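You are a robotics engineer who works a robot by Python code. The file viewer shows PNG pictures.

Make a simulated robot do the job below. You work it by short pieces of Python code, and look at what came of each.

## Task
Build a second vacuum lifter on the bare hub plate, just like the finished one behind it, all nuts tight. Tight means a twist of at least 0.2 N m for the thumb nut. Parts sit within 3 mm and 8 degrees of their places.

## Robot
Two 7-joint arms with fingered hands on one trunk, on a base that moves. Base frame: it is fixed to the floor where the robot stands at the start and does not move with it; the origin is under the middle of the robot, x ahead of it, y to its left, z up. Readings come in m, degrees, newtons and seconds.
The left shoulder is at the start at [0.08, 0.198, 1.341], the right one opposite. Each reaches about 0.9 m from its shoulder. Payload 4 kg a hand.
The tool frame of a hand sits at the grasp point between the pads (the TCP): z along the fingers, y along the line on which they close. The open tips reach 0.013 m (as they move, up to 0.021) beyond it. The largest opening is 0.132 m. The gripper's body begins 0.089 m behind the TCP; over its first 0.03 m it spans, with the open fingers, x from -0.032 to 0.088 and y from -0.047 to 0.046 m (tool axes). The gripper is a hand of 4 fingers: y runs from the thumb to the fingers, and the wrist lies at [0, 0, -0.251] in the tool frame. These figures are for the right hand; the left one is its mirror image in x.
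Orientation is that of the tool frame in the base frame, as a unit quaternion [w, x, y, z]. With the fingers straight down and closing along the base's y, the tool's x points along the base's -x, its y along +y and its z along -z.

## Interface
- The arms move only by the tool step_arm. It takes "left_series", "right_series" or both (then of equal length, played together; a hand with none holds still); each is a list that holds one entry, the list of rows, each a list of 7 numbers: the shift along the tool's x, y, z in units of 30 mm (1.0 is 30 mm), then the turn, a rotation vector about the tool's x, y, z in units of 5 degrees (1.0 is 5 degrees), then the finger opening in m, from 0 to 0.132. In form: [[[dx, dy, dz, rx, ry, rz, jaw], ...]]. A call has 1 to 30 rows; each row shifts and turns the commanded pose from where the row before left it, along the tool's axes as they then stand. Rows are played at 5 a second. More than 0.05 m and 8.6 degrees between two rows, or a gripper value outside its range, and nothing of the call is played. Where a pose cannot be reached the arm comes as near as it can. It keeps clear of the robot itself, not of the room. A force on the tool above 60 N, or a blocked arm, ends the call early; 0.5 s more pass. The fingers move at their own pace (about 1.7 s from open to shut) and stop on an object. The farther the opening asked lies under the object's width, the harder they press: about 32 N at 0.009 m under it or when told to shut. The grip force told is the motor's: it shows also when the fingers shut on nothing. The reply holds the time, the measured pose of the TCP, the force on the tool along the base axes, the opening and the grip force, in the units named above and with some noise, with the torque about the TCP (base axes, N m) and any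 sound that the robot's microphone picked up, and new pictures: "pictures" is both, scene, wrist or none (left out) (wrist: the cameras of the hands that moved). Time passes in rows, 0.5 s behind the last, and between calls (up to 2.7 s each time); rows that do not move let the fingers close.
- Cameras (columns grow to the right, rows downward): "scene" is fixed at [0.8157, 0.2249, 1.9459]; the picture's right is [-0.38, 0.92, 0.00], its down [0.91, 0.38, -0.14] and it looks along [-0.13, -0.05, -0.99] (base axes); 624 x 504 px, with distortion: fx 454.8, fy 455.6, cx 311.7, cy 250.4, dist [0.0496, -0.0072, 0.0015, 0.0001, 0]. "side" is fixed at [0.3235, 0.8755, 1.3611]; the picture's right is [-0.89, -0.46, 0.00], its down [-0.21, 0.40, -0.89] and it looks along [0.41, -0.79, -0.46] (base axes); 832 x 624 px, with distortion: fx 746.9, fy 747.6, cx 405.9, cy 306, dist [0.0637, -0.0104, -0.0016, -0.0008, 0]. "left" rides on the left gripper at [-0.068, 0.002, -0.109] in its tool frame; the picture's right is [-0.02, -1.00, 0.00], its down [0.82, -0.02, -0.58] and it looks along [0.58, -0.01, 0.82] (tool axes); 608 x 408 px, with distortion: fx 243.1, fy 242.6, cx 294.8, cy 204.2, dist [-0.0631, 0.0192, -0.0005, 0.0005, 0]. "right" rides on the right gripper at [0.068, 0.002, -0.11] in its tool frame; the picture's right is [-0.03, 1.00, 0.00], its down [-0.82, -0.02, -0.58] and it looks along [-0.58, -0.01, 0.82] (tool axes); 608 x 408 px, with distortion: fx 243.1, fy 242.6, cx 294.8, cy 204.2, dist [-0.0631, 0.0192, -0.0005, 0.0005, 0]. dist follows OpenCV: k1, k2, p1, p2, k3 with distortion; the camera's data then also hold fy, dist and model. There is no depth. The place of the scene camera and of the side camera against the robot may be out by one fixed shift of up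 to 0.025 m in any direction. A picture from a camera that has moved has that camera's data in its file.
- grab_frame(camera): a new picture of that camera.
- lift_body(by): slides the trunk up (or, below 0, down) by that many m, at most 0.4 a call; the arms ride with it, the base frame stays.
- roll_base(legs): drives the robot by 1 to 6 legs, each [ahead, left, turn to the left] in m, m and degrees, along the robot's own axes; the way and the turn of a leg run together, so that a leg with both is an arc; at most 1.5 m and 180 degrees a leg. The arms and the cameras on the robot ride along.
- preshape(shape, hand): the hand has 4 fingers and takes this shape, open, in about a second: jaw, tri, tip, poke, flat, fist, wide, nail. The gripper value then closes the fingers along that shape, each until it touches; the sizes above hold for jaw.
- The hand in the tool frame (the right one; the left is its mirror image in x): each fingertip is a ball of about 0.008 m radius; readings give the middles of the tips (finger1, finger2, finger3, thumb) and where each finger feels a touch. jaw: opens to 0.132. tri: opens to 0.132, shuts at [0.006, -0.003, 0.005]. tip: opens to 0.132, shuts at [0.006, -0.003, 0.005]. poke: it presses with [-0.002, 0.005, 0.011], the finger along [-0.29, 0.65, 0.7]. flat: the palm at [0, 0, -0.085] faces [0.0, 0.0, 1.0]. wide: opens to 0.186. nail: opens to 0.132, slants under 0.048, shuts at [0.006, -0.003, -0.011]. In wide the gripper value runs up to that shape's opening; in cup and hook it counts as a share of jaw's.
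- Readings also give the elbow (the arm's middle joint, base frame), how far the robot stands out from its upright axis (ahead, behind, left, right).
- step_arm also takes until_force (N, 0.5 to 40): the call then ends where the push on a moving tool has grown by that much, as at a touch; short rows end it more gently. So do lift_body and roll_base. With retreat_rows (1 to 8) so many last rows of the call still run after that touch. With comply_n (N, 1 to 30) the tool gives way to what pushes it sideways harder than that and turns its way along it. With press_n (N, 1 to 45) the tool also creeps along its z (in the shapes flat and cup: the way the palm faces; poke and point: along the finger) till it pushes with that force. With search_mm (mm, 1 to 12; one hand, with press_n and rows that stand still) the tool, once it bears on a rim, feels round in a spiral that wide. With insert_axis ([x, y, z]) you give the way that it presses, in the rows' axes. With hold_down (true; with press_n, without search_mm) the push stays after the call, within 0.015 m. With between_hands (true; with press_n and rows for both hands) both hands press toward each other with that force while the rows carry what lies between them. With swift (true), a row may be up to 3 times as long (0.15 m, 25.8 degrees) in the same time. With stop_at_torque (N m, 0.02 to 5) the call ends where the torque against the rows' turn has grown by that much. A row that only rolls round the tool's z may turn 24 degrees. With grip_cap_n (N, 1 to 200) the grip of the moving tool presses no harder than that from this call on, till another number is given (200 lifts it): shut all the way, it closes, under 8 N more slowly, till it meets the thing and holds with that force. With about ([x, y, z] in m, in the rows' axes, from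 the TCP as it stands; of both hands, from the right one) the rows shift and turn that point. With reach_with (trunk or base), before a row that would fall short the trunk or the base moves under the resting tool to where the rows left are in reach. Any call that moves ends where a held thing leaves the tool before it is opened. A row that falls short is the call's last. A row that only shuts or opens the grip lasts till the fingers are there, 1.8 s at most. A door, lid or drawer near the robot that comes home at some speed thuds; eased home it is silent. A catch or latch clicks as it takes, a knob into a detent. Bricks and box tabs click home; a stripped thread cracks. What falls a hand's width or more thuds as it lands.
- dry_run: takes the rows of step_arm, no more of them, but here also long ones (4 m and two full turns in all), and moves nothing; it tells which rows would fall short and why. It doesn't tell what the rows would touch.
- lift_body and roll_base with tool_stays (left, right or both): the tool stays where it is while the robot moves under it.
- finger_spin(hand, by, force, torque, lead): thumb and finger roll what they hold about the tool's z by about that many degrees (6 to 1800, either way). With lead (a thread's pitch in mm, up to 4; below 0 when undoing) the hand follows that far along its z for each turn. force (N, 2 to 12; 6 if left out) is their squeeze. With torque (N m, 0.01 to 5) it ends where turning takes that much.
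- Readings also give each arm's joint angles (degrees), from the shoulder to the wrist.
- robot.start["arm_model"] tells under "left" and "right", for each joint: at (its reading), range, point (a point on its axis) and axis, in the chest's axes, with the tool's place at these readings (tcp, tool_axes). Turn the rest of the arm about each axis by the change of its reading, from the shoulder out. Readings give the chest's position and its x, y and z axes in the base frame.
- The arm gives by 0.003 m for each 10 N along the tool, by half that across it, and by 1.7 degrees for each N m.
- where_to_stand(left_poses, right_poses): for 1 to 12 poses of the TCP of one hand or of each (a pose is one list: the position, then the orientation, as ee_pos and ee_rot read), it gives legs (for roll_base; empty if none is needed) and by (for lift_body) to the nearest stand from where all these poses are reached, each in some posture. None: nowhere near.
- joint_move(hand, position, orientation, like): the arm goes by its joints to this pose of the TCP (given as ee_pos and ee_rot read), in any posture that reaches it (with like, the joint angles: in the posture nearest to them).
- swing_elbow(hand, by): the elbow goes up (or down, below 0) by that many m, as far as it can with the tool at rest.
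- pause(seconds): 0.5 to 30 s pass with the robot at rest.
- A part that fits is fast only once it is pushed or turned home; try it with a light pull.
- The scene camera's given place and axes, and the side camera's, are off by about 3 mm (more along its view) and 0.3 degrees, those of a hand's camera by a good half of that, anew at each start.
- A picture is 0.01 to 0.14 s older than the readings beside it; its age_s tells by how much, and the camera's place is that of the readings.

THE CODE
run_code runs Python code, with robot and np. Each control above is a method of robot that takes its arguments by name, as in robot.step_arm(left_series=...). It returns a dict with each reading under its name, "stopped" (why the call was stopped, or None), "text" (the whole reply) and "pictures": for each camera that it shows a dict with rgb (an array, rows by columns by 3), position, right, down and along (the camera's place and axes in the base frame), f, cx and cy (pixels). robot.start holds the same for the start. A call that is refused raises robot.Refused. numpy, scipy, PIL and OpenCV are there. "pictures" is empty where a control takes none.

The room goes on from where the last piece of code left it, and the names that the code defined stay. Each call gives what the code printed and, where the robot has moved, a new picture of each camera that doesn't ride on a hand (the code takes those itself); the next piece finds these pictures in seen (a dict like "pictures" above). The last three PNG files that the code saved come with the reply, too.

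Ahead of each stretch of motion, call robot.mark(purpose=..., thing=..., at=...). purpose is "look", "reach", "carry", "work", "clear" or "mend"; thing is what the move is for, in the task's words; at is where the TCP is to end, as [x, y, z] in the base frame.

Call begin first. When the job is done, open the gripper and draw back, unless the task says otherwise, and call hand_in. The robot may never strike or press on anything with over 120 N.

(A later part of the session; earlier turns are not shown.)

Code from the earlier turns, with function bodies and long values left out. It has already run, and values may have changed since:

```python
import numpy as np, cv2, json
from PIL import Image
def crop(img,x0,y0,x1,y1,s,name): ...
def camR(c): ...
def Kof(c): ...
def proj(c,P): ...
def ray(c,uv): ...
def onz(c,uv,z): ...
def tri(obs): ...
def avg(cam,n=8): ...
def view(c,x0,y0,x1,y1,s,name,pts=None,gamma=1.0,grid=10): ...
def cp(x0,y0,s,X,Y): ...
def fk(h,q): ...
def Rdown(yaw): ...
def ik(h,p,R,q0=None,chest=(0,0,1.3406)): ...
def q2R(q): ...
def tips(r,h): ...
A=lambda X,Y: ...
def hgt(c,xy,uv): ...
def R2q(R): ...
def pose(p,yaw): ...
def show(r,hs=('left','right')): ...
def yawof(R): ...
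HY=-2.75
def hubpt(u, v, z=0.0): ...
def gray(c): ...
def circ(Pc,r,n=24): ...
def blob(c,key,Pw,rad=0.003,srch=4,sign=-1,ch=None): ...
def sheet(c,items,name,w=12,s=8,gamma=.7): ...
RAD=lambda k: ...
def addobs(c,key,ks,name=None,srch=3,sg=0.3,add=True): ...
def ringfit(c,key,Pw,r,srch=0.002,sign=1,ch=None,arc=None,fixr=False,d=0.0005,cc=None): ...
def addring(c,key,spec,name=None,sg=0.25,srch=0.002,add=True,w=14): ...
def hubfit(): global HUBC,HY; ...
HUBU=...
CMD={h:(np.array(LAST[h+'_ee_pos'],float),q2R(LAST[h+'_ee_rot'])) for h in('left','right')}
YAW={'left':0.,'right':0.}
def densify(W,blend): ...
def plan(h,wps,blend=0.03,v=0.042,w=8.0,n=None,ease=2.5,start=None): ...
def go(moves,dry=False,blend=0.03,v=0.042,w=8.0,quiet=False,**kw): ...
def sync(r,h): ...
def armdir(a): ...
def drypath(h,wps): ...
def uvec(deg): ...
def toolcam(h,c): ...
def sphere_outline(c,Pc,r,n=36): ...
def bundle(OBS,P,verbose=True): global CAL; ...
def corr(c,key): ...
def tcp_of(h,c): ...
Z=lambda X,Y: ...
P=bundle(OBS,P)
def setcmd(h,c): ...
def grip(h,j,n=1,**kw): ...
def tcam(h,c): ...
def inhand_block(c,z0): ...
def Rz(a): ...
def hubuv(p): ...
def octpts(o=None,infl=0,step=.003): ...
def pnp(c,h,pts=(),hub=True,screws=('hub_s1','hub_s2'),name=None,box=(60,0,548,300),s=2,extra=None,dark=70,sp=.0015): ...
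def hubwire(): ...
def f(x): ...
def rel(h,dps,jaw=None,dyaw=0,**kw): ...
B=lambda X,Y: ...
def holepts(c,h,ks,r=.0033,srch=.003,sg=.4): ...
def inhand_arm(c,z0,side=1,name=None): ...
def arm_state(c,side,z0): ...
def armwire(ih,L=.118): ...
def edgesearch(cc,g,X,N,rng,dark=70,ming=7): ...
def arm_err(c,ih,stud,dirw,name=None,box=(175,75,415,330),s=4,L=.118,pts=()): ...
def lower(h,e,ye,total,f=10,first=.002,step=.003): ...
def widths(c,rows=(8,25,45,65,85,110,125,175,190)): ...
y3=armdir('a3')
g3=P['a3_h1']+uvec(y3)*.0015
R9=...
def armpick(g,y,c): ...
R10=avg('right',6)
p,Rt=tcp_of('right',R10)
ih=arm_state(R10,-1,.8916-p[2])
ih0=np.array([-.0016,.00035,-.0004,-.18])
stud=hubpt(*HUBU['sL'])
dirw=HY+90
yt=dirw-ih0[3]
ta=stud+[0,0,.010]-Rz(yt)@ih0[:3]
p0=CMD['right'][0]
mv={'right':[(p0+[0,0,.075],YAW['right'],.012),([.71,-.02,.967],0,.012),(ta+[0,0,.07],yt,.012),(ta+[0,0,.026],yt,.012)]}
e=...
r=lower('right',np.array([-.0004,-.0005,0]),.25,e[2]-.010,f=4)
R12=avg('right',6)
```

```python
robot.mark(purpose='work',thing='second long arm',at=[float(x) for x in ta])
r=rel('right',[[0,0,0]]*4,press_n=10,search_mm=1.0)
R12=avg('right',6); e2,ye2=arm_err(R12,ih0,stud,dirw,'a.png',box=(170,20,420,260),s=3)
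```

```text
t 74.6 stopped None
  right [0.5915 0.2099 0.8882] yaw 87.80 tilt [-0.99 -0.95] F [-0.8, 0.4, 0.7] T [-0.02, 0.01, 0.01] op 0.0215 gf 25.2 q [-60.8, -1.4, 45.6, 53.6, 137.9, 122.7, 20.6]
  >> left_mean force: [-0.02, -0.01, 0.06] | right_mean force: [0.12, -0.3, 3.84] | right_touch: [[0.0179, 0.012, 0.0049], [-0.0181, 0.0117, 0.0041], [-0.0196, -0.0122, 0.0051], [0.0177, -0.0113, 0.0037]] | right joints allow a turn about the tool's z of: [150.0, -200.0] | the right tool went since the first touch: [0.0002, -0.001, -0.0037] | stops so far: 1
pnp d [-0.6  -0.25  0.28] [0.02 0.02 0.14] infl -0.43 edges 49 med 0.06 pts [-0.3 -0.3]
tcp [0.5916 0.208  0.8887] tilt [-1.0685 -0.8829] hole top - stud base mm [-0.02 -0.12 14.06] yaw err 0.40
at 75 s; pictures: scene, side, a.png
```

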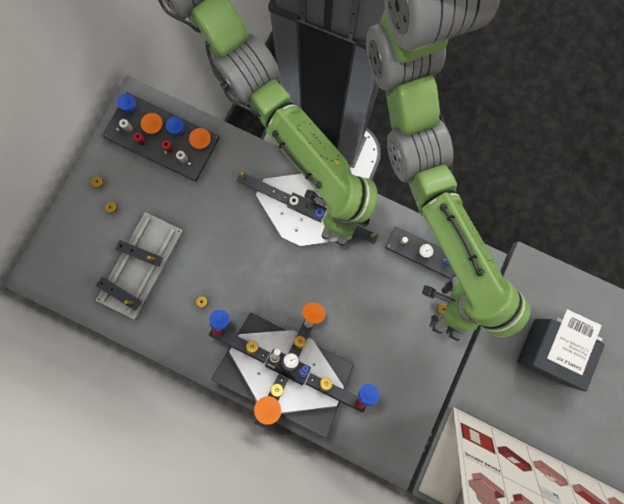

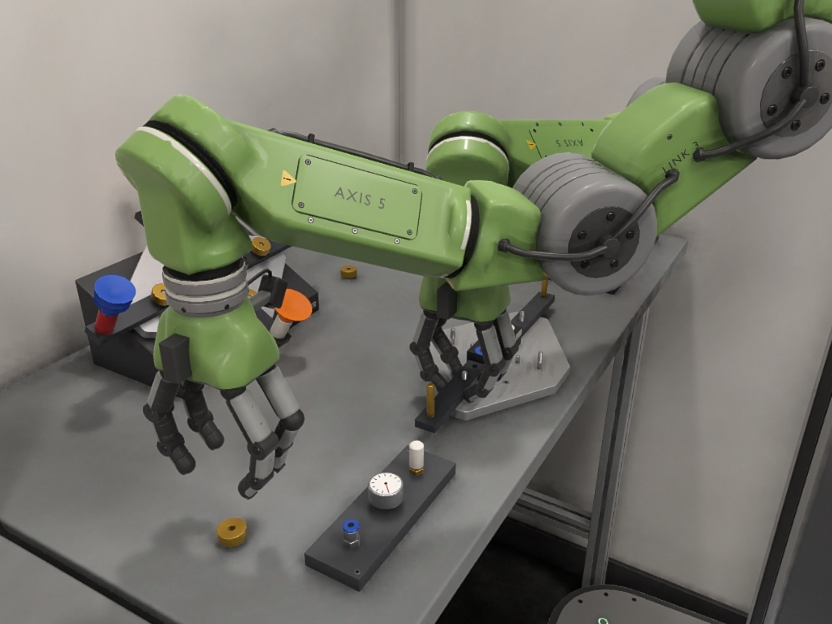

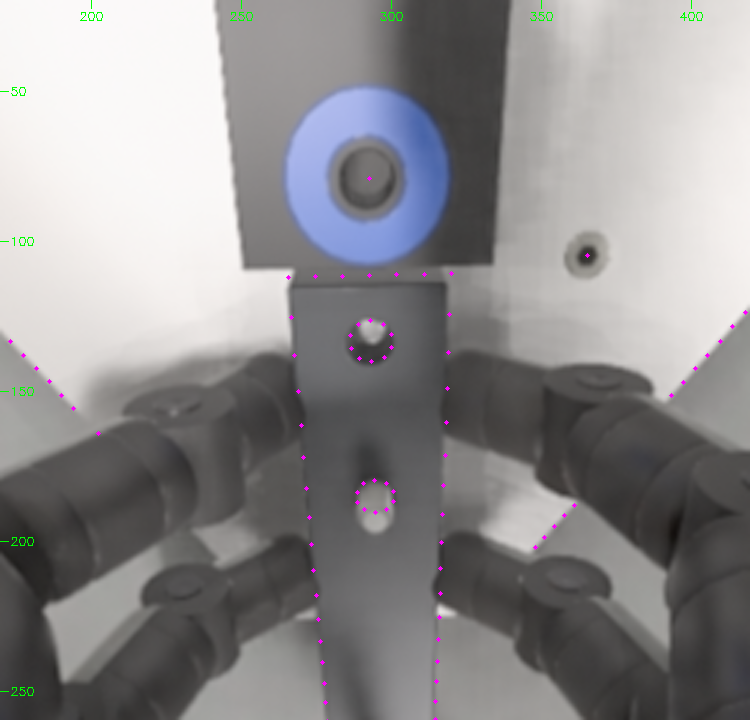

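```python
robot.mark(purpose='clear',thing='second long arm',at=[float(x) for x in CMD['right'][0]])
r=grip('right',0.032)
R13=avg('right',6)
pnp(R13,'right'); cc=corr(R13,'right')
view(R13,230,90,360,300,4,'a.png',gamma=.6,pts=proj(cc,armwire(np.r_[hubpt(.0853,0,.010),HY+90])))
```

```text
t 76.1 stopped None
  right [0.5916 0.2094 0.8883] yaw 87.80 tilt [-0.99 -1.12] F [-0.3, 0.3, 1.3] T [0.03, -0.03, 0.03] op 0.031 gf 0.1 q [-60.8, -1.4, 45.6, 53.6, 137.9, 122.7, 20.5]
  >> left_mean force: [0.19, 0.04, -0.05] | right_mean force: [-0.19, 0.49, 1.0] | right_touch: [-, -, [-0.0222, -0.0222, 0.013], -] | right joints allow a turn about the tool's z of: [150.0, -200.0] | stops so far: 1
  tips [[0.018, 0.0209, 0.0053], [-0.0184, 0.0205, 0.0038], [-0.0177, -0.0225, 0.0037], [0.018, -0.0206, 0.0045]]
pnp d [-0.82 -0.5   0.42] [0.02 0.04 0.11] infl -0.39 edges 50 med 0.04 pts [-0.6 -0.3]
at 76 s; pictures: scene, side, a.png
```

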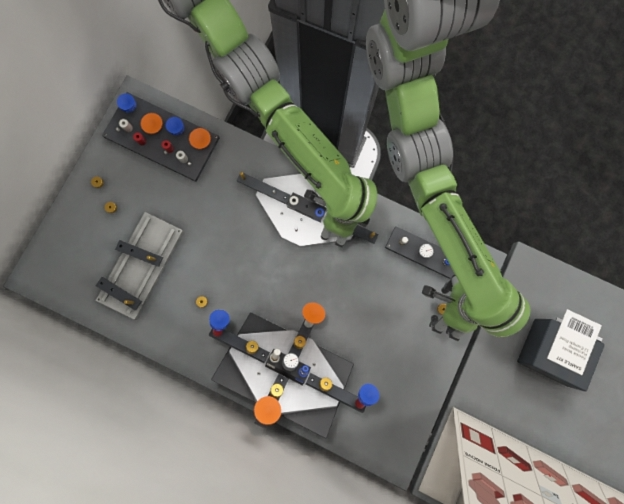

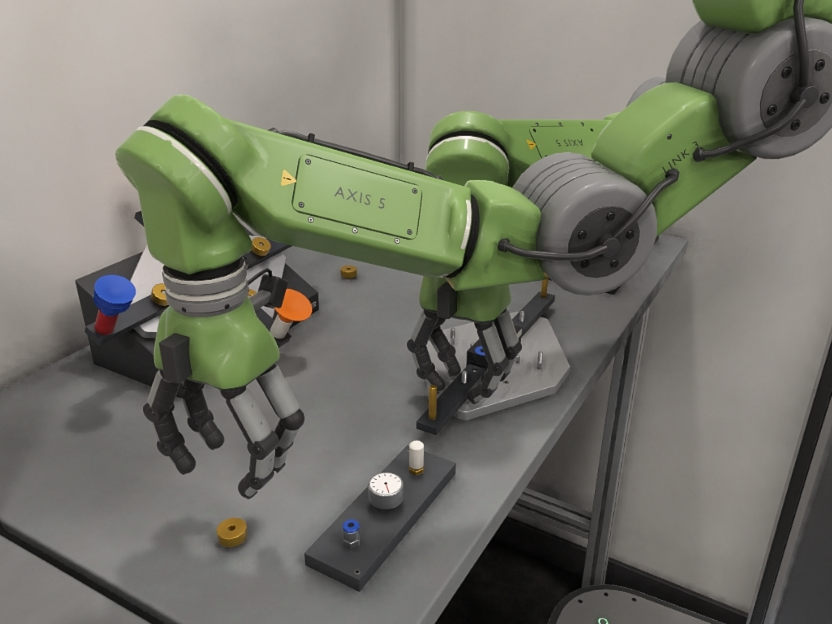

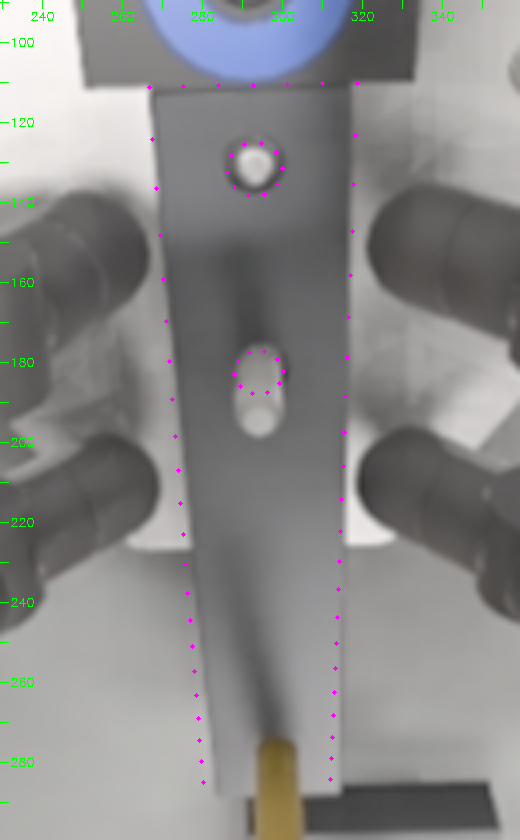

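```python
setcmd('right',R13)
y2=armdir('a2'); g2=P['a2_h1'].copy(); g2[2]=0.8945
p0=CMD['right'][0]
mv={'right':[(p0+[0,0,.07],YAW['right'],.032),(g2+[-.01,.015,.07],y2,.032),(g2+[0,0,.04],y2,.032)]}
r=go(mv,dry=True,blend=.03)
if 'every row' in r['text']:
    robot.mark(purpose='reach',thing='first short arm',at=[float(x) for x in g2])
    r=go(mv,blend=.03)
    R14=avg('right',6)
    pnp(R14,'right',holepts(R14,'right',['a2_h0','a2_h1','a4_h0','a4_h1']),hub=False); p,Rt=tcp_of('right',R14); print((p-g2)*1000,yawof(Rt)-y2,np.degrees(Rt[:2,2]))
    view(R14,100,0,500,300,2,'a.png',pts=proj(corr(R14,'right'),list(P.values())),grid=50,gamma=.7)
```

```text
16 rows: every row is in reach
right fingertips at the last pose, as now bent (base frame): [[0.81, -0.226, 0.93], [0.811, -0.19, 0.931], [0.855, -0.189, 0.932], [0.853, -0.225, 0.932]]
t 79.8 stopped None
  right [ 0.831  -0.2071  0.9362] yaw 90.97 tilt [0.16 0.16] F [-0.4, 1.4, 1.0] T [-0.04, -0.01, -0.02] op 0.0317 gf 0.1 q [3.9, -4.6, 60.8, 43.9, 136.8, 124.1, -48.2]
  >> right joints allow a turn about the tool's z of: [230.0, -130.0] | stops so far: 1
  err mm [-4.2  0.1  1.7] rows 16
a2_h0 [-1.5  1.1] r3.1 q3.5; a2_h1 [-1.4  0.2] r3.3 q5.8; a4_h0 [-1.3  0.2] r3.2 q5.5; a4_h1 [ 0.2 -0.2] r3.2 q5.0; 
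pnp d [ 1.51 -0.28 -0.15] [ 0.   -0.02  0.15] infl 0.00 edges 0 med 0.00 pts [-0.3 -3.1 -0.2  0.5 -0.  -0.4  5.5  0.8]
[-3.845  -1.9146 40.6153] -0.10309351867996952 [0.0022 0.0324]
at 80 s; pictures: scene, side, a.png
```

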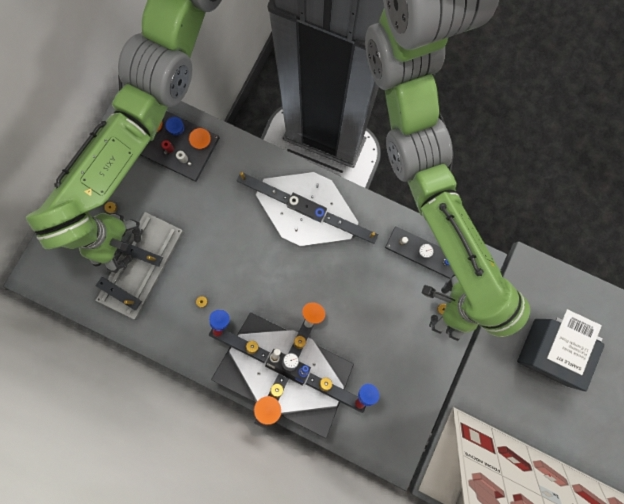

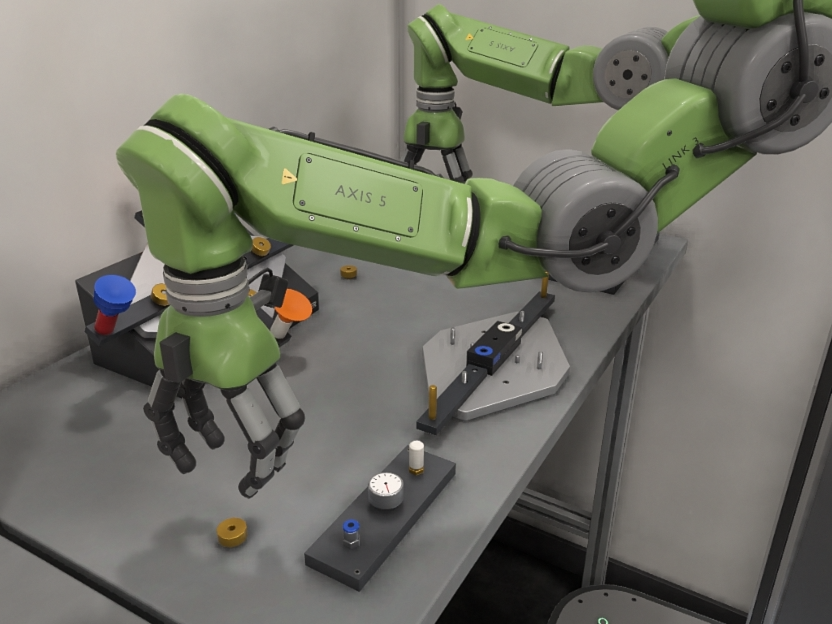

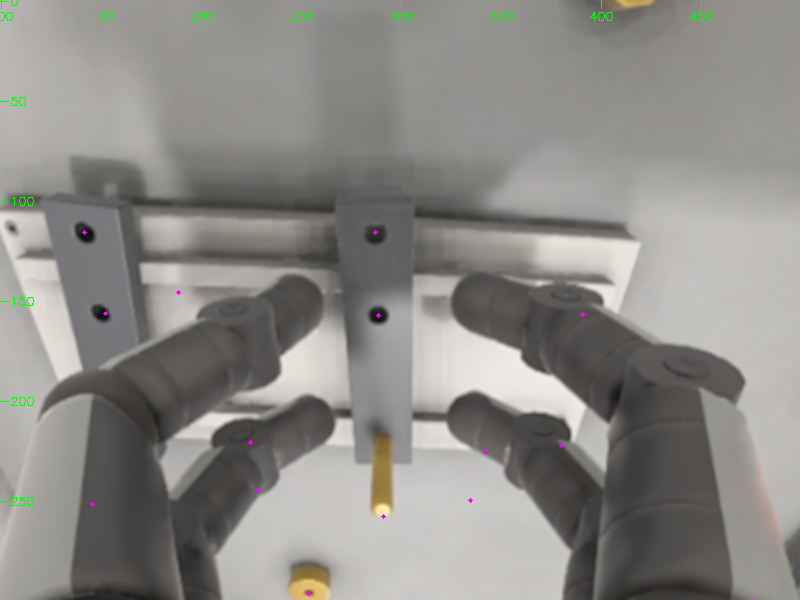

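```python
pnp(R14,'right',holepts(R14,'right',['a2_h0','a2_h1']),hub=False)
for k in('a4_h0','a4_h1'): P[k]=ringfit(R14,'right',P[k],.0033,.003)[0]; print(k,P[k])
r=armpick(g2,y2,R14)
R15=avg('right',6)
pnp(R15,'right',holepts(R15,'right',['a4_h0','a4_h1','a2_h1']),hub=False); p,Rt=tcp_of('right',R15); print(p,r['right_ee_pos'])
ih=arm_state(R15,-1,.8919-p[2])
view(R15,200,80,400,300,3,'a.png',pts=proj(tcam('right',R15),armwire(ih,.095)),grid=50,gamma=.6)
```

```text
a2_h0 [-0.1  0.8] r3.1 q3.5; a2_h1 [-0.1 -0.1] r3.3 q5.9; 
pnp d [ 1.35 -1.06  0.99] [-0.   -0.02 -0.02] infl 0.00 edges 0 med 0.00 pts [-0.2 -1.1  0.1  1.4]
a4_h0 [ 0.928  -0.2375  0.892 ]
a4_h1 [ 0.9326 -0.2099  0.8917]
t 81.2 stopped None
  right [ 0.8364 -0.2045  0.8955] yaw 90.97 tilt [0.57 0.09] F [0.2, -0.6, 3.0] T [-0.05, -0.09, -0.01] op 0.0274 gf 0.1 q [3.4, -1.3, 52.9, 43.5, 141.4, 116.0, -43.1]
  >> right_touch: [-, -, -, [0.0136, -0.0235, 0.0143]] | right joints allow a turn about the tool's z of: [220.0, -130.0] | stops so far: 1
  err mm [1.2 2.7 1. ] rows 5
t 82.4 stopped None
  right [ 0.8367 -0.2048  0.8955] yaw 91.05 tilt [0.49 0.  ] F [1.1, 0.9, 1.9] T [-0.06, -0.07, 0.03] op 0.0206 gf 25.6 q [3.4, -1.4, 52.9, 43.5, 141.4, 116.0, -43.1]
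  >> left_mean force: [-0.03, 0.02, 0.12] | right_mean force: [1.01, 0.02, 3.12] | right_touch: [[0.0186, 0.0124, 0.0049], [-0.0169, 0.0131, 0.0046], [-0.0187, -0.0109, 0.0051], [0.0176, -0.0122, 0.0047]] | right joints allow a turn about the tool's z of: [220.0, -130.0] | stops so far: 1
  tips [[0.0172, 0.0166, 0.0046], [-0.0176, 0.0175, 0.0054], [-0.0178, -0.0152, 0.0048], [0.0178, -0.0151, 0.0042]]
a4_h0 [-0.4  1.6] r3.3 q5.8; a4_h1 [-0.5  1.7] r3.3 q5.3; a2_h1 [1.  1.6] r3.4 q4.0; 
pnp d [-0.84 -2.37  1.46] [-0.01 -0.01  0.05] infl 0.00 edges 0 med 0.00 pts [ 0.1  1.3 -0.8 -0.8  0.6 -0.2]
[ 0.8358 -0.2076  0.8972] [0.8367, -0.2048, 0.8955]
[ 0.49  0.53 -5.29] 3.44 4.0
[-27.8    0.45  -5.29] 3.56 3.5
arm in hand [ 0.01  0.55 -4.59] 0.17
at 82 s; pictures: scene, side, a.png
```

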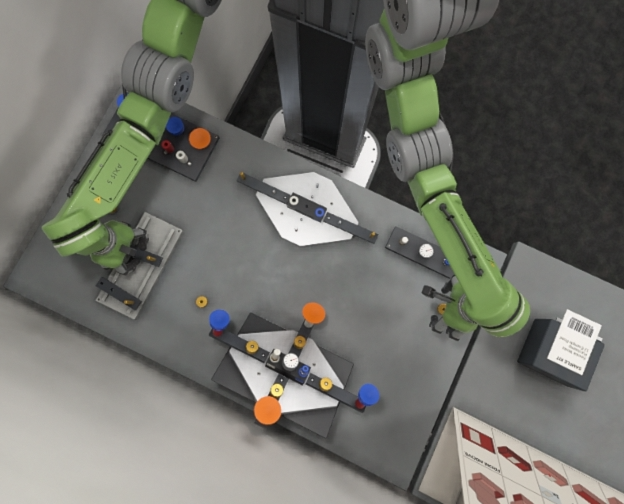

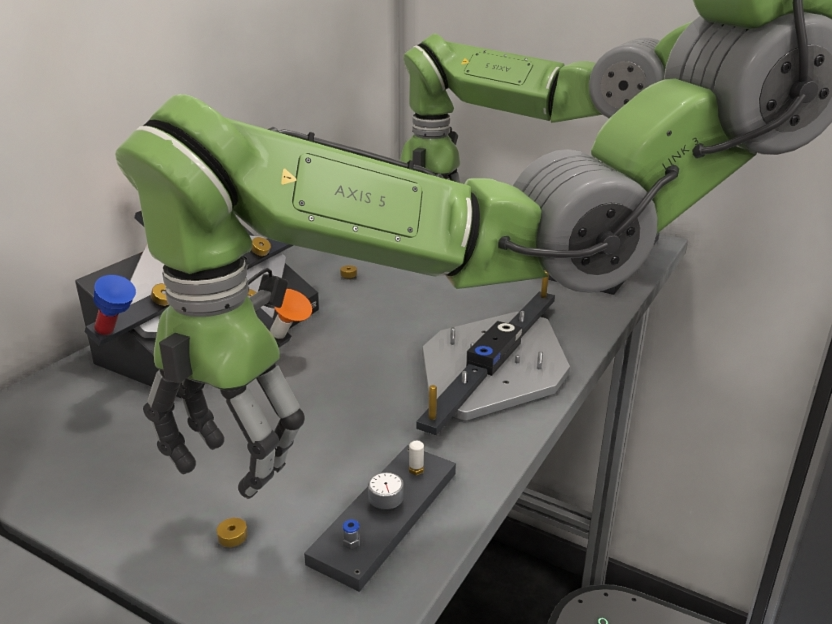

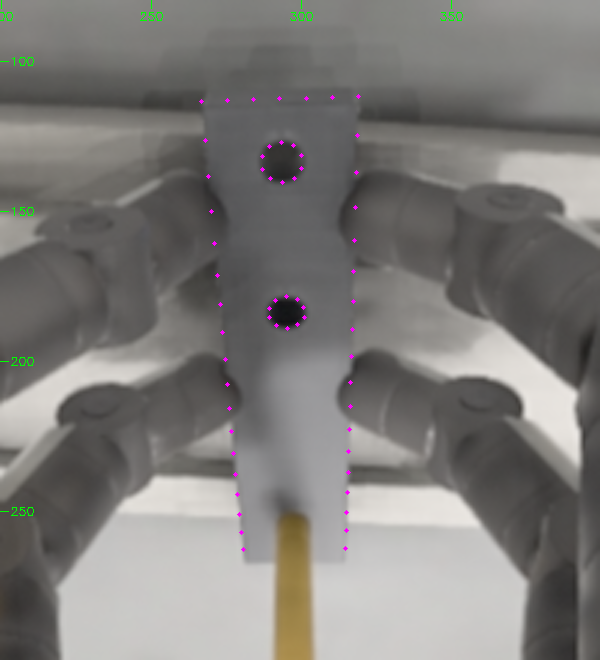

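```python
robot.mark(purpose='mend',thing='first short arm',at=[0.8352,-0.2107,0.894])
r=rel('right',[[0,0,0.0005],[-.0004,-.002,0],[-.0003,-.002,0],[0,0,-.0012],[0,0,-.001]],jaw=[.029]*5)
r=grip('right',0.012)
R15=avg('right',6)
pnp(R15,'right',holepts(R15,'right',['a4_h0','a4_h1','a2_h1']),hub=False); p,Rt=tcp_of('right',R15); print(p,r['right_ee_pos'])
ih=arm_state(R15,-1,.8919-p[2])
view(R15,200,80,400,300,3,'a.png',pts=proj(tcam('right',R15),armwire(ih,.095)),grid=50,gamma=.6)
```

```text
t 84.2 stopped None
  right [ 0.8363 -0.2083  0.8928] yaw 90.97 tilt [0.24 0.08] F [0.7, 0.1, -0.2] T [0.01, 0.02, 0.0] op 0.0286 gf 0.0 q [4.0, -1.2, 52.6, 43.2, 141.6, 115.7, -43.5]
  >> right joints allow a turn about the tool's z of: [220.0, -130.0] | stops so far: 1
t 85.4 stopped None
  right [ 0.8355 -0.2077  0.8912] yaw 90.97 tilt [0.24 0.08] F [-0.6, 0.0, 0.1] T [0.0, 0.01, 0.0] op 0.0206 gf 25.0 q [3.9, -1.2, 52.5, 43.3, 141.7, 115.6, -43.4]
  >> left_mean force: [-0.08, 0.05, -0.08] | right_mean force: [-0.04, -0.03, 0.01] | right_touch: [[0.0178, 0.012, 0.0036], [-0.0179, 0.0123, 0.0042], [-0.0171, -0.0122, 0.0048], [0.0179, -0.0125, 0.0039]] | right joints allow a turn about the tool's z of: [220.0, -130.0] | stops so far: 1
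  tips [[0.0178, 0.0169, 0.0036], [-0.018, 0.0172, 0.0046], [-0.0177, -0.0159, 0.0055], [0.0174, -0.0152, 0.0045]]
a4_h0 [1.5 2.1] r3.3 q5.7; a4_h1 [1.6 2.4] r3.3 q5.3; a2_h1 [0.9 2.7] r3.4 q4.3; 
pnp d [-0.72 -2.01 -0.82] [-0.02 -0.    0.1 ] infl 0.00 edges 0 med 0.00 pts [ 0.1  0.3 -0.2 -0.1  0.2 -0.3]
[ 0.8359 -0.2111  0.8925] [0.8355, -0.2077, 0.8912]
[ 4.06  0.67 -0.56] 3.41 4.4
[-23.97   0.73  -0.56] 3.54 4.1
arm in hand [ 4.    0.67 -0.49] -0.12
at 85 s; pictures: scene, side, a.png
```

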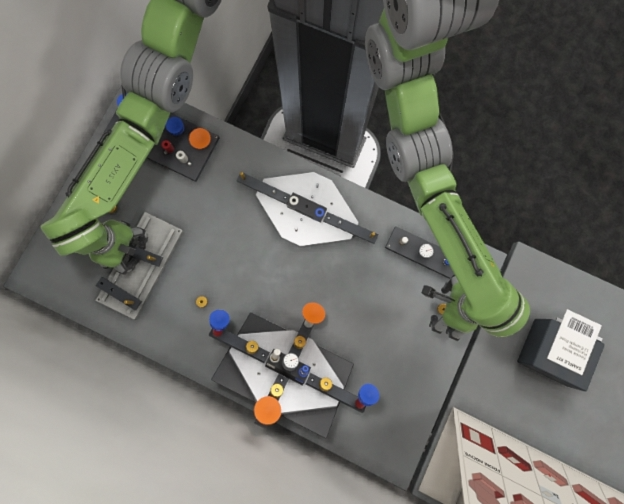

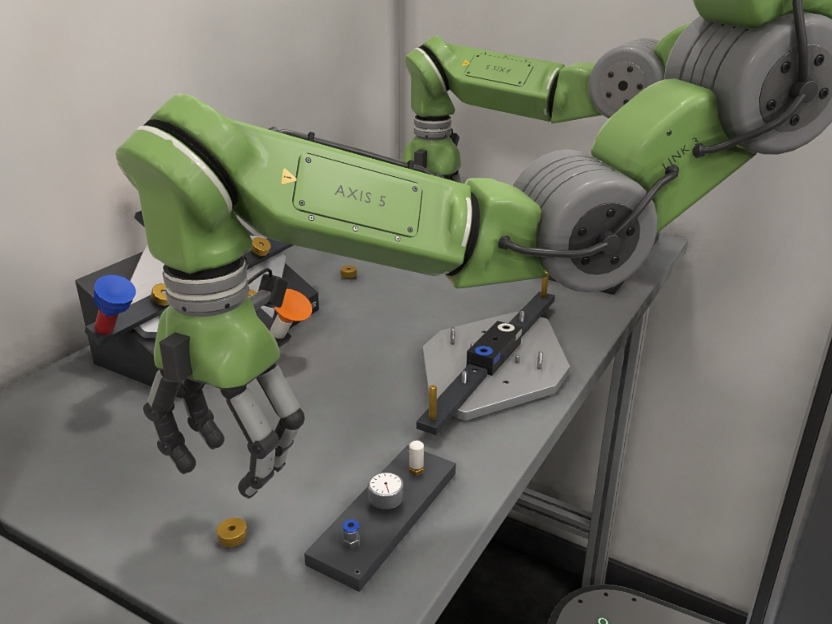

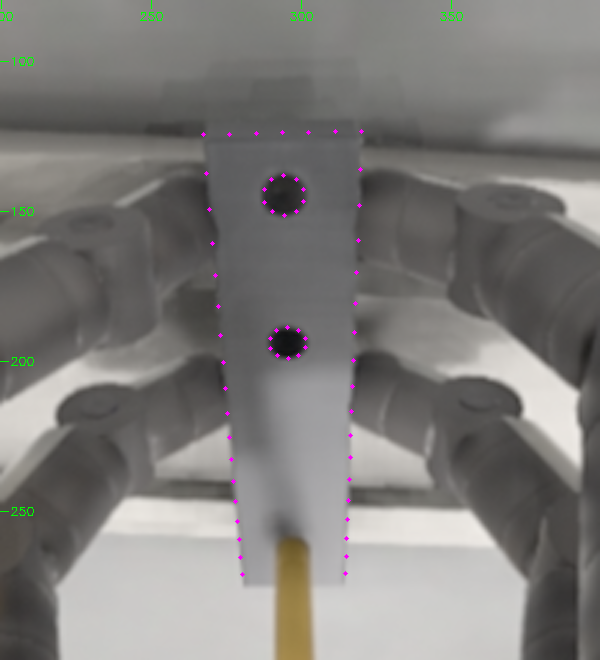

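```python
setcmd('right',R15); CMD['right']=(CMD['right'][0],Rdown(YAW['right']))
ih0=np.array([.004,.00067,-.0005,-.1])
stud=hubpt(*HUBU['sN']); dirw=HY+180; yt=dirw-ih0[3]
ta=stud+[0,0,.010]-Rz(yt)@ih0[:3]; p0=CMD['right'][0]
mv={'right':[(p0+[0,0,.06],YAW['right'],.012),(ta+[0,0,.072],yt,.012),(ta+[0,0,.026],yt,.012)]}
r=go(mv,dry=True,blend=.03,v=.035,w=8.3)
if 'every row' in r['text']:
    robot.mark(purpose='carry',thing='first short arm',at=[float(x) for x in ta])
    r=go(mv,blend=.03,v=.035,w=8.3)
    R16=avg('right',6); e,ye=arm_err(R16,ih0,stud,dirw,'a.png',box=(60,0,540,300),s=2,L=.095)
```

```text
18 rows: every row is in reach
right fingertips at the last pose, as now bent (base frame): [[0.55, 0.109, 0.904], [0.514, 0.11, 0.903], [0.515, 0.143, 0.903], [0.551, 0.142, 0.904]]
t 89.4 stopped None
  right [0.5314 0.1268 0.9088] yaw 177.48 tilt [0.35 0.11] F [0.1, 0.1, -0.8] T [-0.01, -0.04, -0.02] op 0.0206 gf 24.6 q [-63.2, -34.1, 69.9, 62.8, 137.7, 121.9, -66.3]
  >> right_touch: [[0.0184, 0.0116, 0.0033], [-0.0179, 0.012, 0.0052], [-0.0174, -0.0126, 0.0054], [0.0176, -0.0119, 0.0043]] | right joints allow a turn about the tool's z of: [250.0, -110.0] | stops so far: 1
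  err mm [-2.   2.4 -2. ] rows 18
pnp d [-0.62 -1.1   1.99] [0.05 0.01 0.27] infl -0.38 edges 56 med 0.04 pts [ 0.4 -0.3]
tcp [0.5326 0.1255 0.9094] tilt [ 0.2044 -0.2485] hole top - stud base mm [-0.84  1.05 34.56] yaw err 0.19
at 89 s; pictures: scene, side, a.png
```

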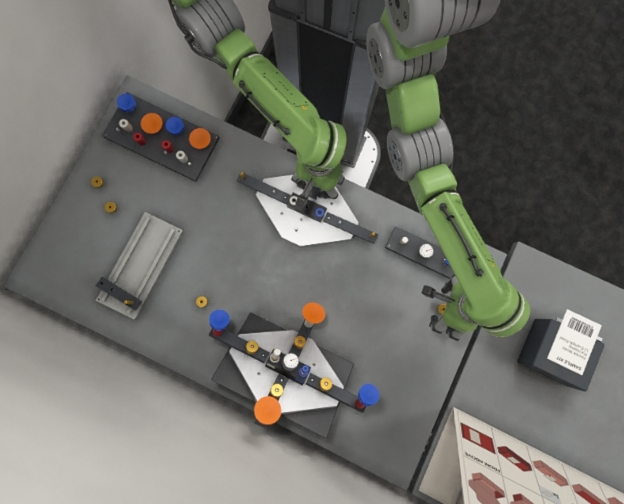

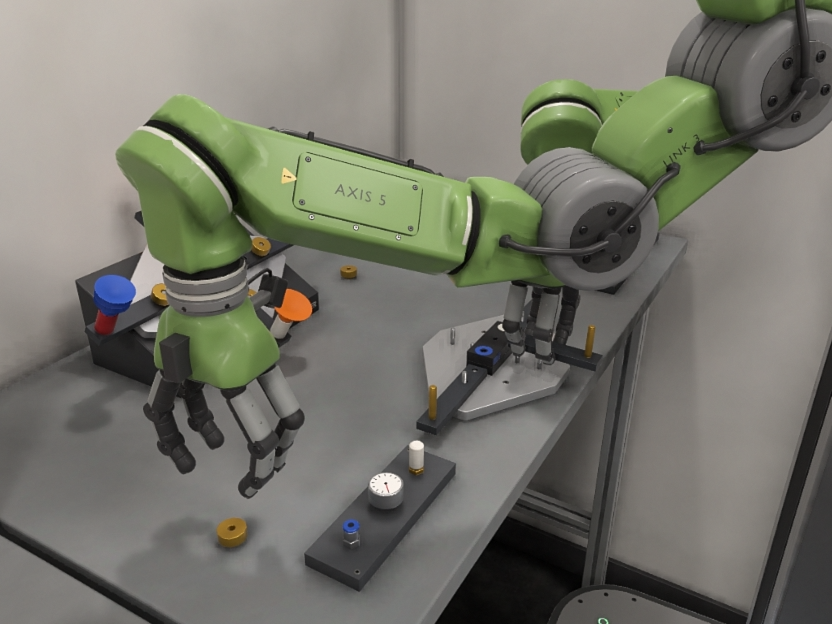

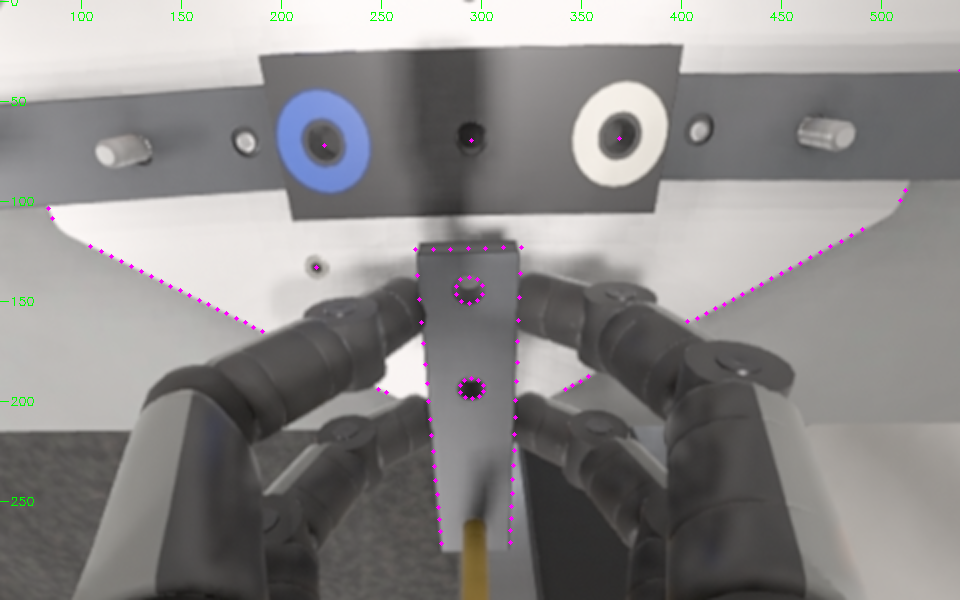

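```python
r=lower('right',np.array([-.0006,.00075,0]),0.,e[2]-.0215,f=4)
R17=avg('right',6); e2,ye2=arm_err(R17,ih0,stud,dirw,'a.png',box=(200,100,400,240),s=4,L=.095)
```

```text
t 90.9 stopped None
  right [0.5332 0.1255 0.8956] yaw 177.48 tilt [0.23 0.11] F [-1.4, -0.4, -1.4] T [-0.04, 0.0, 0.0] op 0.0206 gf 24.5 q [-62.9, -33.2, 67.7, 62.5, 139.1, 119.6, -65.3]
  >> right_touch: [[0.0178, 0.012, 0.0042], [-0.0182, 0.013, 0.0052], [-0.0179, -0.0119, 0.0041], [0.0183, -0.0114, 0.004]] | right joints allow a turn about the tool's z of: [250.0, -110.0] | stops so far: 1
  went down mm 13.2
pnp d [ 0.72 -0.7   1.67] [ 0.13 -0.02  0.23] infl -0.43 edges 55 med 0.04 pts [ 0.7 -0.2]
tcp [0.5338 0.1246 0.8973] tilt [ 0.1668 -0.1878] hole top - stud base mm [ 0.32  0.17 22.5 ] yaw err 0.18
at 91 s; pictures: scene, side, a.png
```

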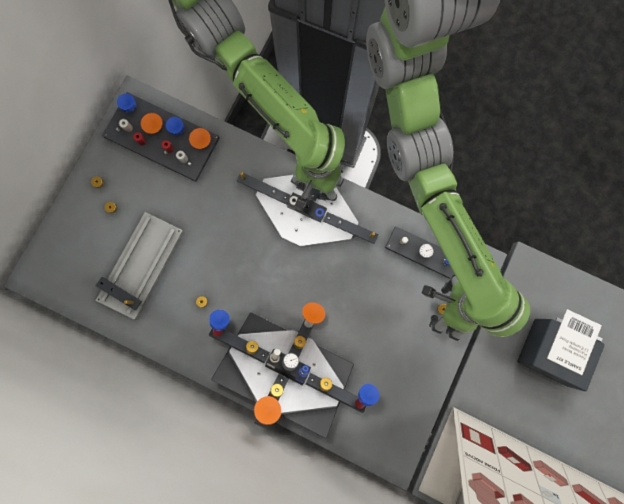

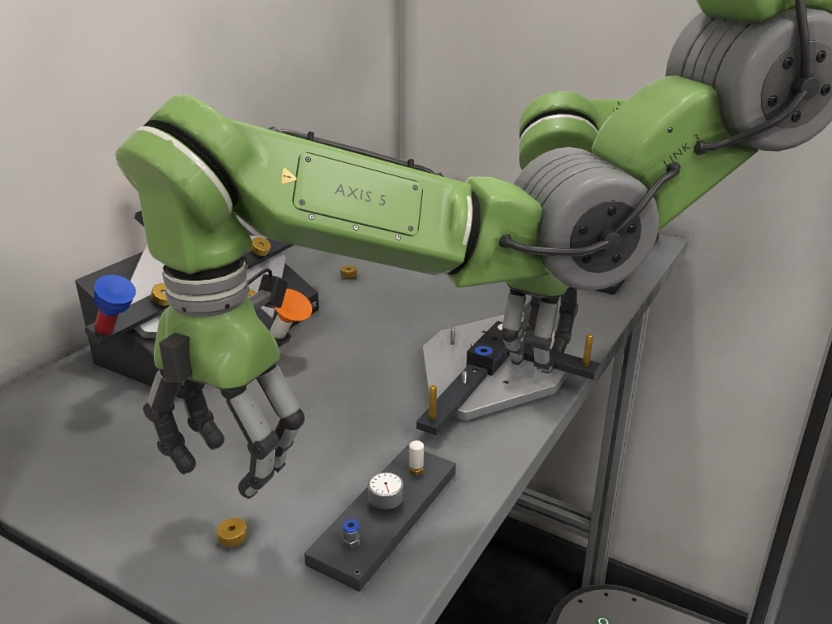

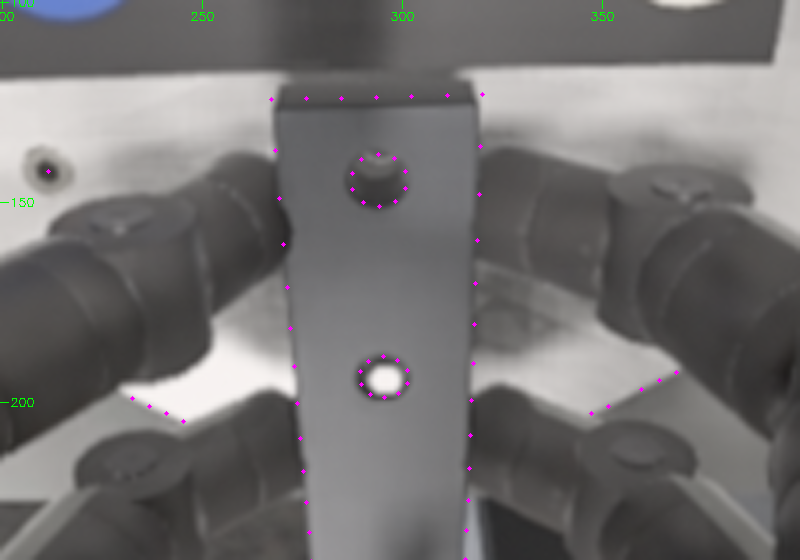

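```python
r=lower('right',np.array([.0002,.0002,0]),0.,e2[2]-.0145,f=6,first=.001,step=.0025)
R17=avg('right',6); e2,ye2=arm_err(R17,ih0,stud,dirw,'a.png',box=(200,100,400,240),s=4,L=.095)
```

```text
t 92.4 stopped None
  right [0.533  0.1256 0.889 ] yaw 177.48 tilt [0.35 0.11] F [-1.7, 0.6, 0.4] T [0.02, 0.02, 0.0] op 0.0207 gf 25.0 q [-62.9, -32.8, 66.5, 62.4, 139.9, 118.1, -64.4]
  >> right_touch: [[0.0177, 0.0113, 0.0036], [-0.0177, 0.0124, 0.0051], [-0.019, -0.0123, 0.0055], [0.0178, -0.0124, 0.004]] | right joints allow a turn about the tool's z of: [250.0, -110.0] | stops so far: 1
  went down mm 6.6
pnp d [ 0.79 -1.5   0.54] [ 0.06 -0.02  0.19] infl -0.43 edges 46 med 0.03 pts [ 0.5 -0.4]
tcp [0.5336 0.1244 0.8892] tilt [ 0.2102 -0.1492] hole top - stud base mm [ 0.18  0.02 14.41] yaw err 0.12
at 92 s; pictures: scene, side, a.png
```

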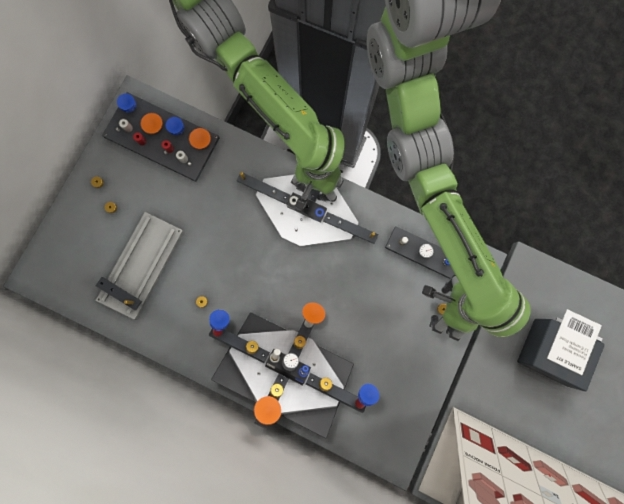

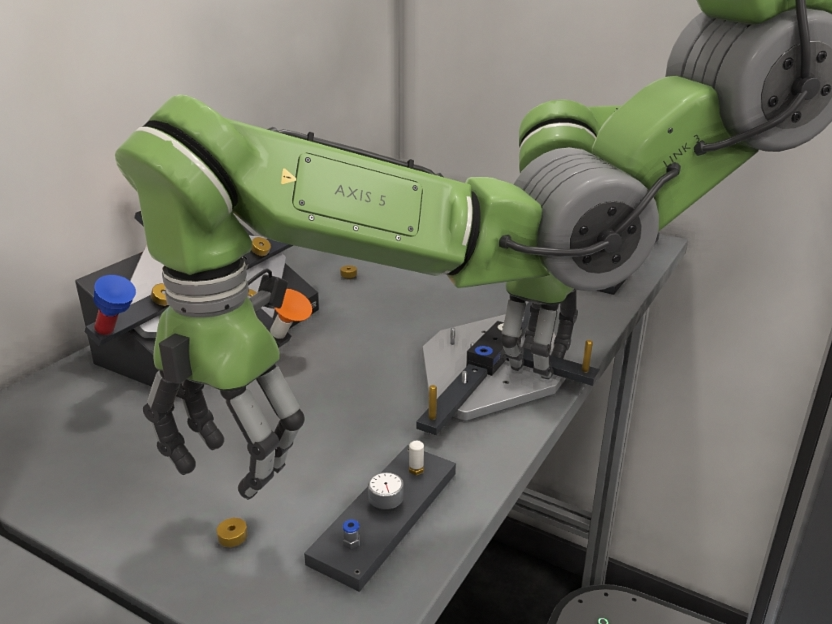

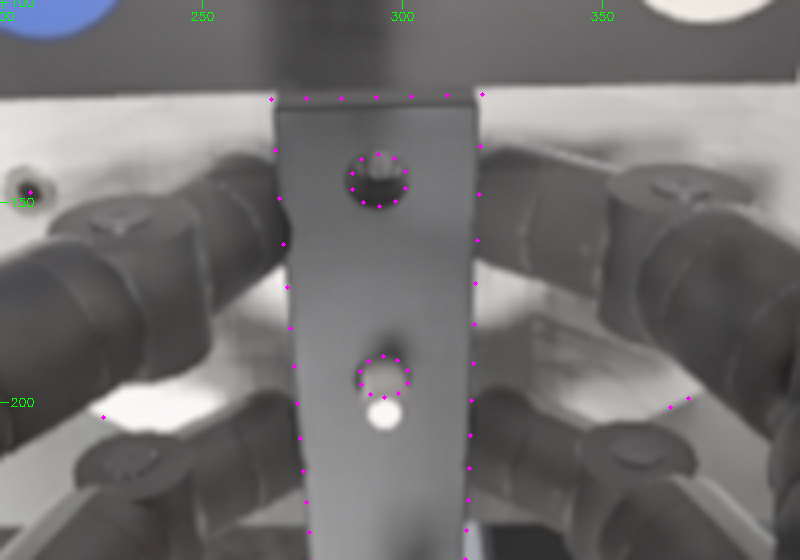

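```python
robot.mark(purpose='clear',thing='first short arm',at=[float(x) for x in CMD['right'][0]])
r=grip('right',0.032)
R18=avg('right',4); pnp(R18,'right')
ia=view(R18,230,100,360,300,3,None,gamma=.6,pts=proj(corr(R18,'right'),armwire(np.r_[hubpt(0,-.058,.010),HY+180],.095)))
setcmd('right',R18)
d=P['a4_h1']-P['a4_h0']; y4=np.degrees(np.arctan2(d[1],d[0])); g4=P['a4_h1']+uvec(y4)*.018; g4[2]=0.8945; print(y4,g4)
p0=CMD['right'][0]
mv={'right':[(p0+[0,0,.07],YAW['right'],.032),(g4+[-.012,.012,.07],y4+3,.033),(g4+[0,0,.04],y4,.033)]}
r=go(mv,dry=True,blend=.03)
if 'every row' in r['text']:
    robot.mark(purpose='reach',thing='second short arm',at=[float(x) for x in g4])
    r=go(mv,blend=.03)
    R19=avg('right',6)
    pnp(R19,'right',holepts(R19,'right',['a4_h0','a4_h1']),hub=False); p,Rt=tcp_of('right',R19); print((p-g4)*1000,yawof(Rt)-y4,np.degrees(Rt[:2,2]))
    cc=corr(R19,'right'); tipsg=[g4+Rz(y4)@[sx*.018,sy*.024,0]-[0,0,.0128] for sx in(1,-1) for sy in(1,-1)]
    ib=view(R19,200,60,400,260,3,None,pts=np.vstack([proj(cc,armwire(np.r_[P['a4_h1'],y4],.095))]+[proj(cc,circ(t,.005,12)) for t in tipsg]),grid=50,gamma=.7)
    Image.fromarray(np.hstack([ia,ib])).save('a.png')
```

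```text
t 93.8 stopped None
  right [0.5334 0.1254 0.8892] yaw 177.48 tilt [0.23 0.11] F [-0.7, 0.4, 1.4] T [0.01, 0.03, -0.03] op 0.0326 gf 0.1 q [-62.8, -32.7, 66.5, 62.4, 139.9, 118.2, -64.5]
  >> left_mean force: [-0.23, -0.05, 0.0] | right_mean force: [-0.86, 0.19, 1.36] | right_touch: [[0.0156, 0.0222, 0.0144], [-0.0215, 0.0227, 0.0135], [-0.0212, -0.0218, 0.0137], -] | right joints allow a turn about the tool's z of: [250.0, -110.0] | stops so far: 1
  tips [[0.0178, 0.0221, 0.0049], [-0.0182, 0.023, 0.0049], [-0.0177, -0.0227, 0.0049], [0.0174, -0.0202, 0.0038]]
pnp d [ 0.79 -2.06  0.57] [ 0.18 -0.04  0.17] infl -0.19 edges 49 med 0.04 pts [0.8 0.2]
80.64809903973145 [ 0.9355 -0.1921  0.8945]
17 rows: every row is in reach
right fingertips at the last pose, as now bent (base frame): [[0.908, -0.205, 0.928], [0.914, -0.17, 0.928], [0.959, -0.177, 0.928], [0.952, -0.213, 0.929]]
t 97.8 stopped None
  right [ 0.9368 -0.1896  0.9339] yaw 80.83 tilt [0. 0.] F [0.0, 0.1, -1.0] T [0.0, 0.02, 0.02] op 0.0334 gf 0.0 q [1.3, 30.9, 30.2, 30.9, 143.4, 112.3, -28.7]
  >> right joints allow a turn about the tool's z of: [200.0, -150.0] | stops so far: 1
  err mm [ 1.3  2.5 -0.6] rows 17
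a4_h0 [-1.1  2.2] r3.5 q2.5; a4_h1 [-1.4  2. ] r3.3 q3.5; 
pnp d [ 1.07 -2.13  0.38] [-0.02 -0.02 -0.1 ] infl 0.00 edges 0 med 0.00 pts [ 0.3 -0.4 -0.5  0.3]
[ 0.5019 -0.646  39.2471] -0.07285767131452303 [-0.1986  0.0709]
at 98 s; pictures: scene, side, a.png
```

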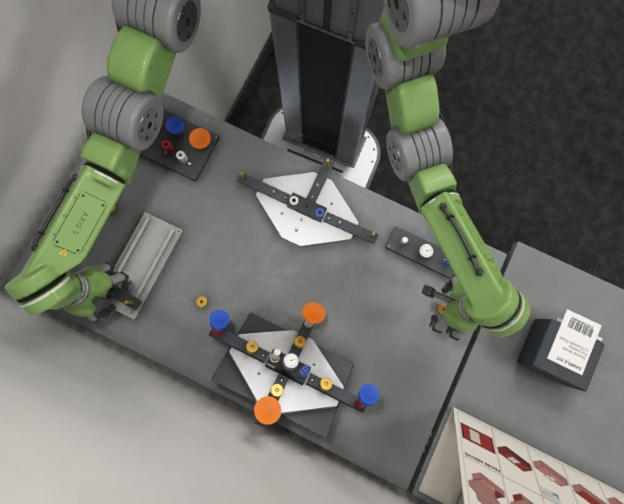

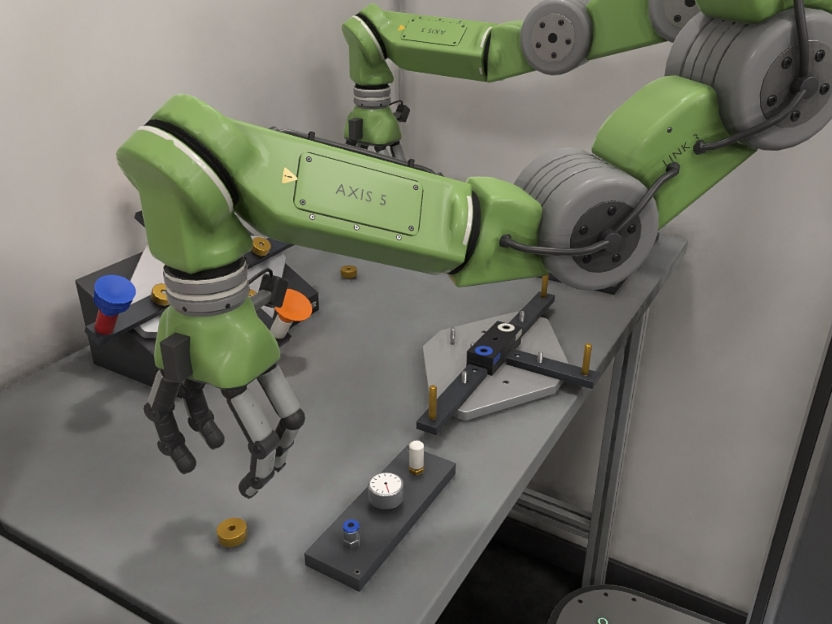

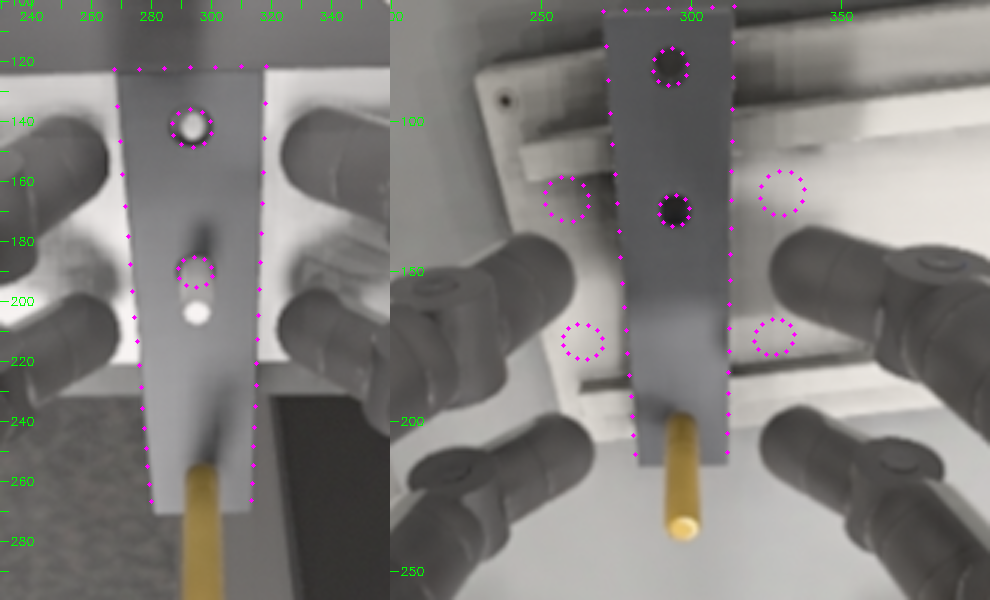

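```python
g4=P['a4_h1']+uvec(y4)*.021; g4[2]=0.8945
r=armpick(g4,y4,R19)
R20=avg('right',6)
def inhand_arm(c,z0,side=1,x0=0):
    tc=tcam('right',c); uv=[]; u=np.array([-1.,0,0])*side; out=[]
    for s_ in (0,-.028):
        Pc,r_,q=ringfit(c,'right',np.array([X0,0,z0])+u*s_,.0034,.003,cc=tc); uv.append(proj(tc,Pc)[0]); print(np.round(Pc*1000,2),round(r_*1000,2),round(q,1)); out.append(Pc)
    return out,uv
X0=-.021
pnp(R20,'right',holepts(R20,'right',['a4_h0','a4_h1']),hub=False); p,Rt=tcp_of('right',R20); print(p,r['right_ee_pos'])
ih=arm_state(R20,-1,.8918-p[2])
view(R20,200,50,400,270,3,'a.png',pts=proj(tcam('right',R20),armwire(ih,.095)),grid=50,gamma=.6)
```

```text
t 99.1 stopped None
  right [ 0.9343 -0.1885  0.8942] yaw 80.83 tilt [0. 0.] F [-0.4, -0.4, -0.5] T [0.04, 0.01, -0.01] op 0.0273 gf 0.0 q [1.1, 33.8, 22.9, 29.7, 147.2, 104.3, -24.6]
  >> right joints allow a turn about the tool's z of: [200.0, -150.0] | stops so far: 1
  err mm [-1.7  0.7 -0.3] rows 5
t 100.4 stopped None
  right [ 0.9341 -0.1884  0.894 ] yaw 80.83 tilt [0. 0.] F [0.5, -0.3, 0.1] T [0.0, -0.01, 0.0] op 0.0193 gf 24.8 q [1.1, 33.7, 23.0, 29.8, 147.3, 104.3, -24.6]
  >> left_mean force: [0.1, 0.28, -0.21] | right_mean force: [-0.07, 0.1, 0.19] | right_touch: [[0.0186, 0.0133, 0.0047], [-0.0177, 0.0138, 0.0043], [-0.018, -0.0105, 0.0044], [0.018, -0.0107, 0.0053]] | right joints allow a turn about the tool's z of: [200.0, -150.0] | stops so far: 1
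  tips [[0.0179, 0.0179, 0.0061], [-0.0179, 0.0167, 0.0047], [-0.0182, -0.0157, 0.004], [0.0184, -0.0164, 0.0047]]
a4_h0 [-2.6  2.7] r3.6 q3.3; a4_h1 [-2.2  2.6] r3.4 q3.7; 
pnp d [ 2.45 -2.6  -0.13] [-0.01 -0.01  0.14] infl 0.00 edges 0 med 0.00 pts [-1.  -0.1  0.9 -0. ]
[ 0.9371 -0.1907  0.894 ] [0.9341, -0.1884, 0.894]
[-19.74   1.26  -2.16] 3.43 3.7
[-47.66   1.66  -2.16] 3.62 3.3
arm in hand [-19.63   1.26  -2.37] -0.83
at 100 s; pictures: scene, side, a.png
```

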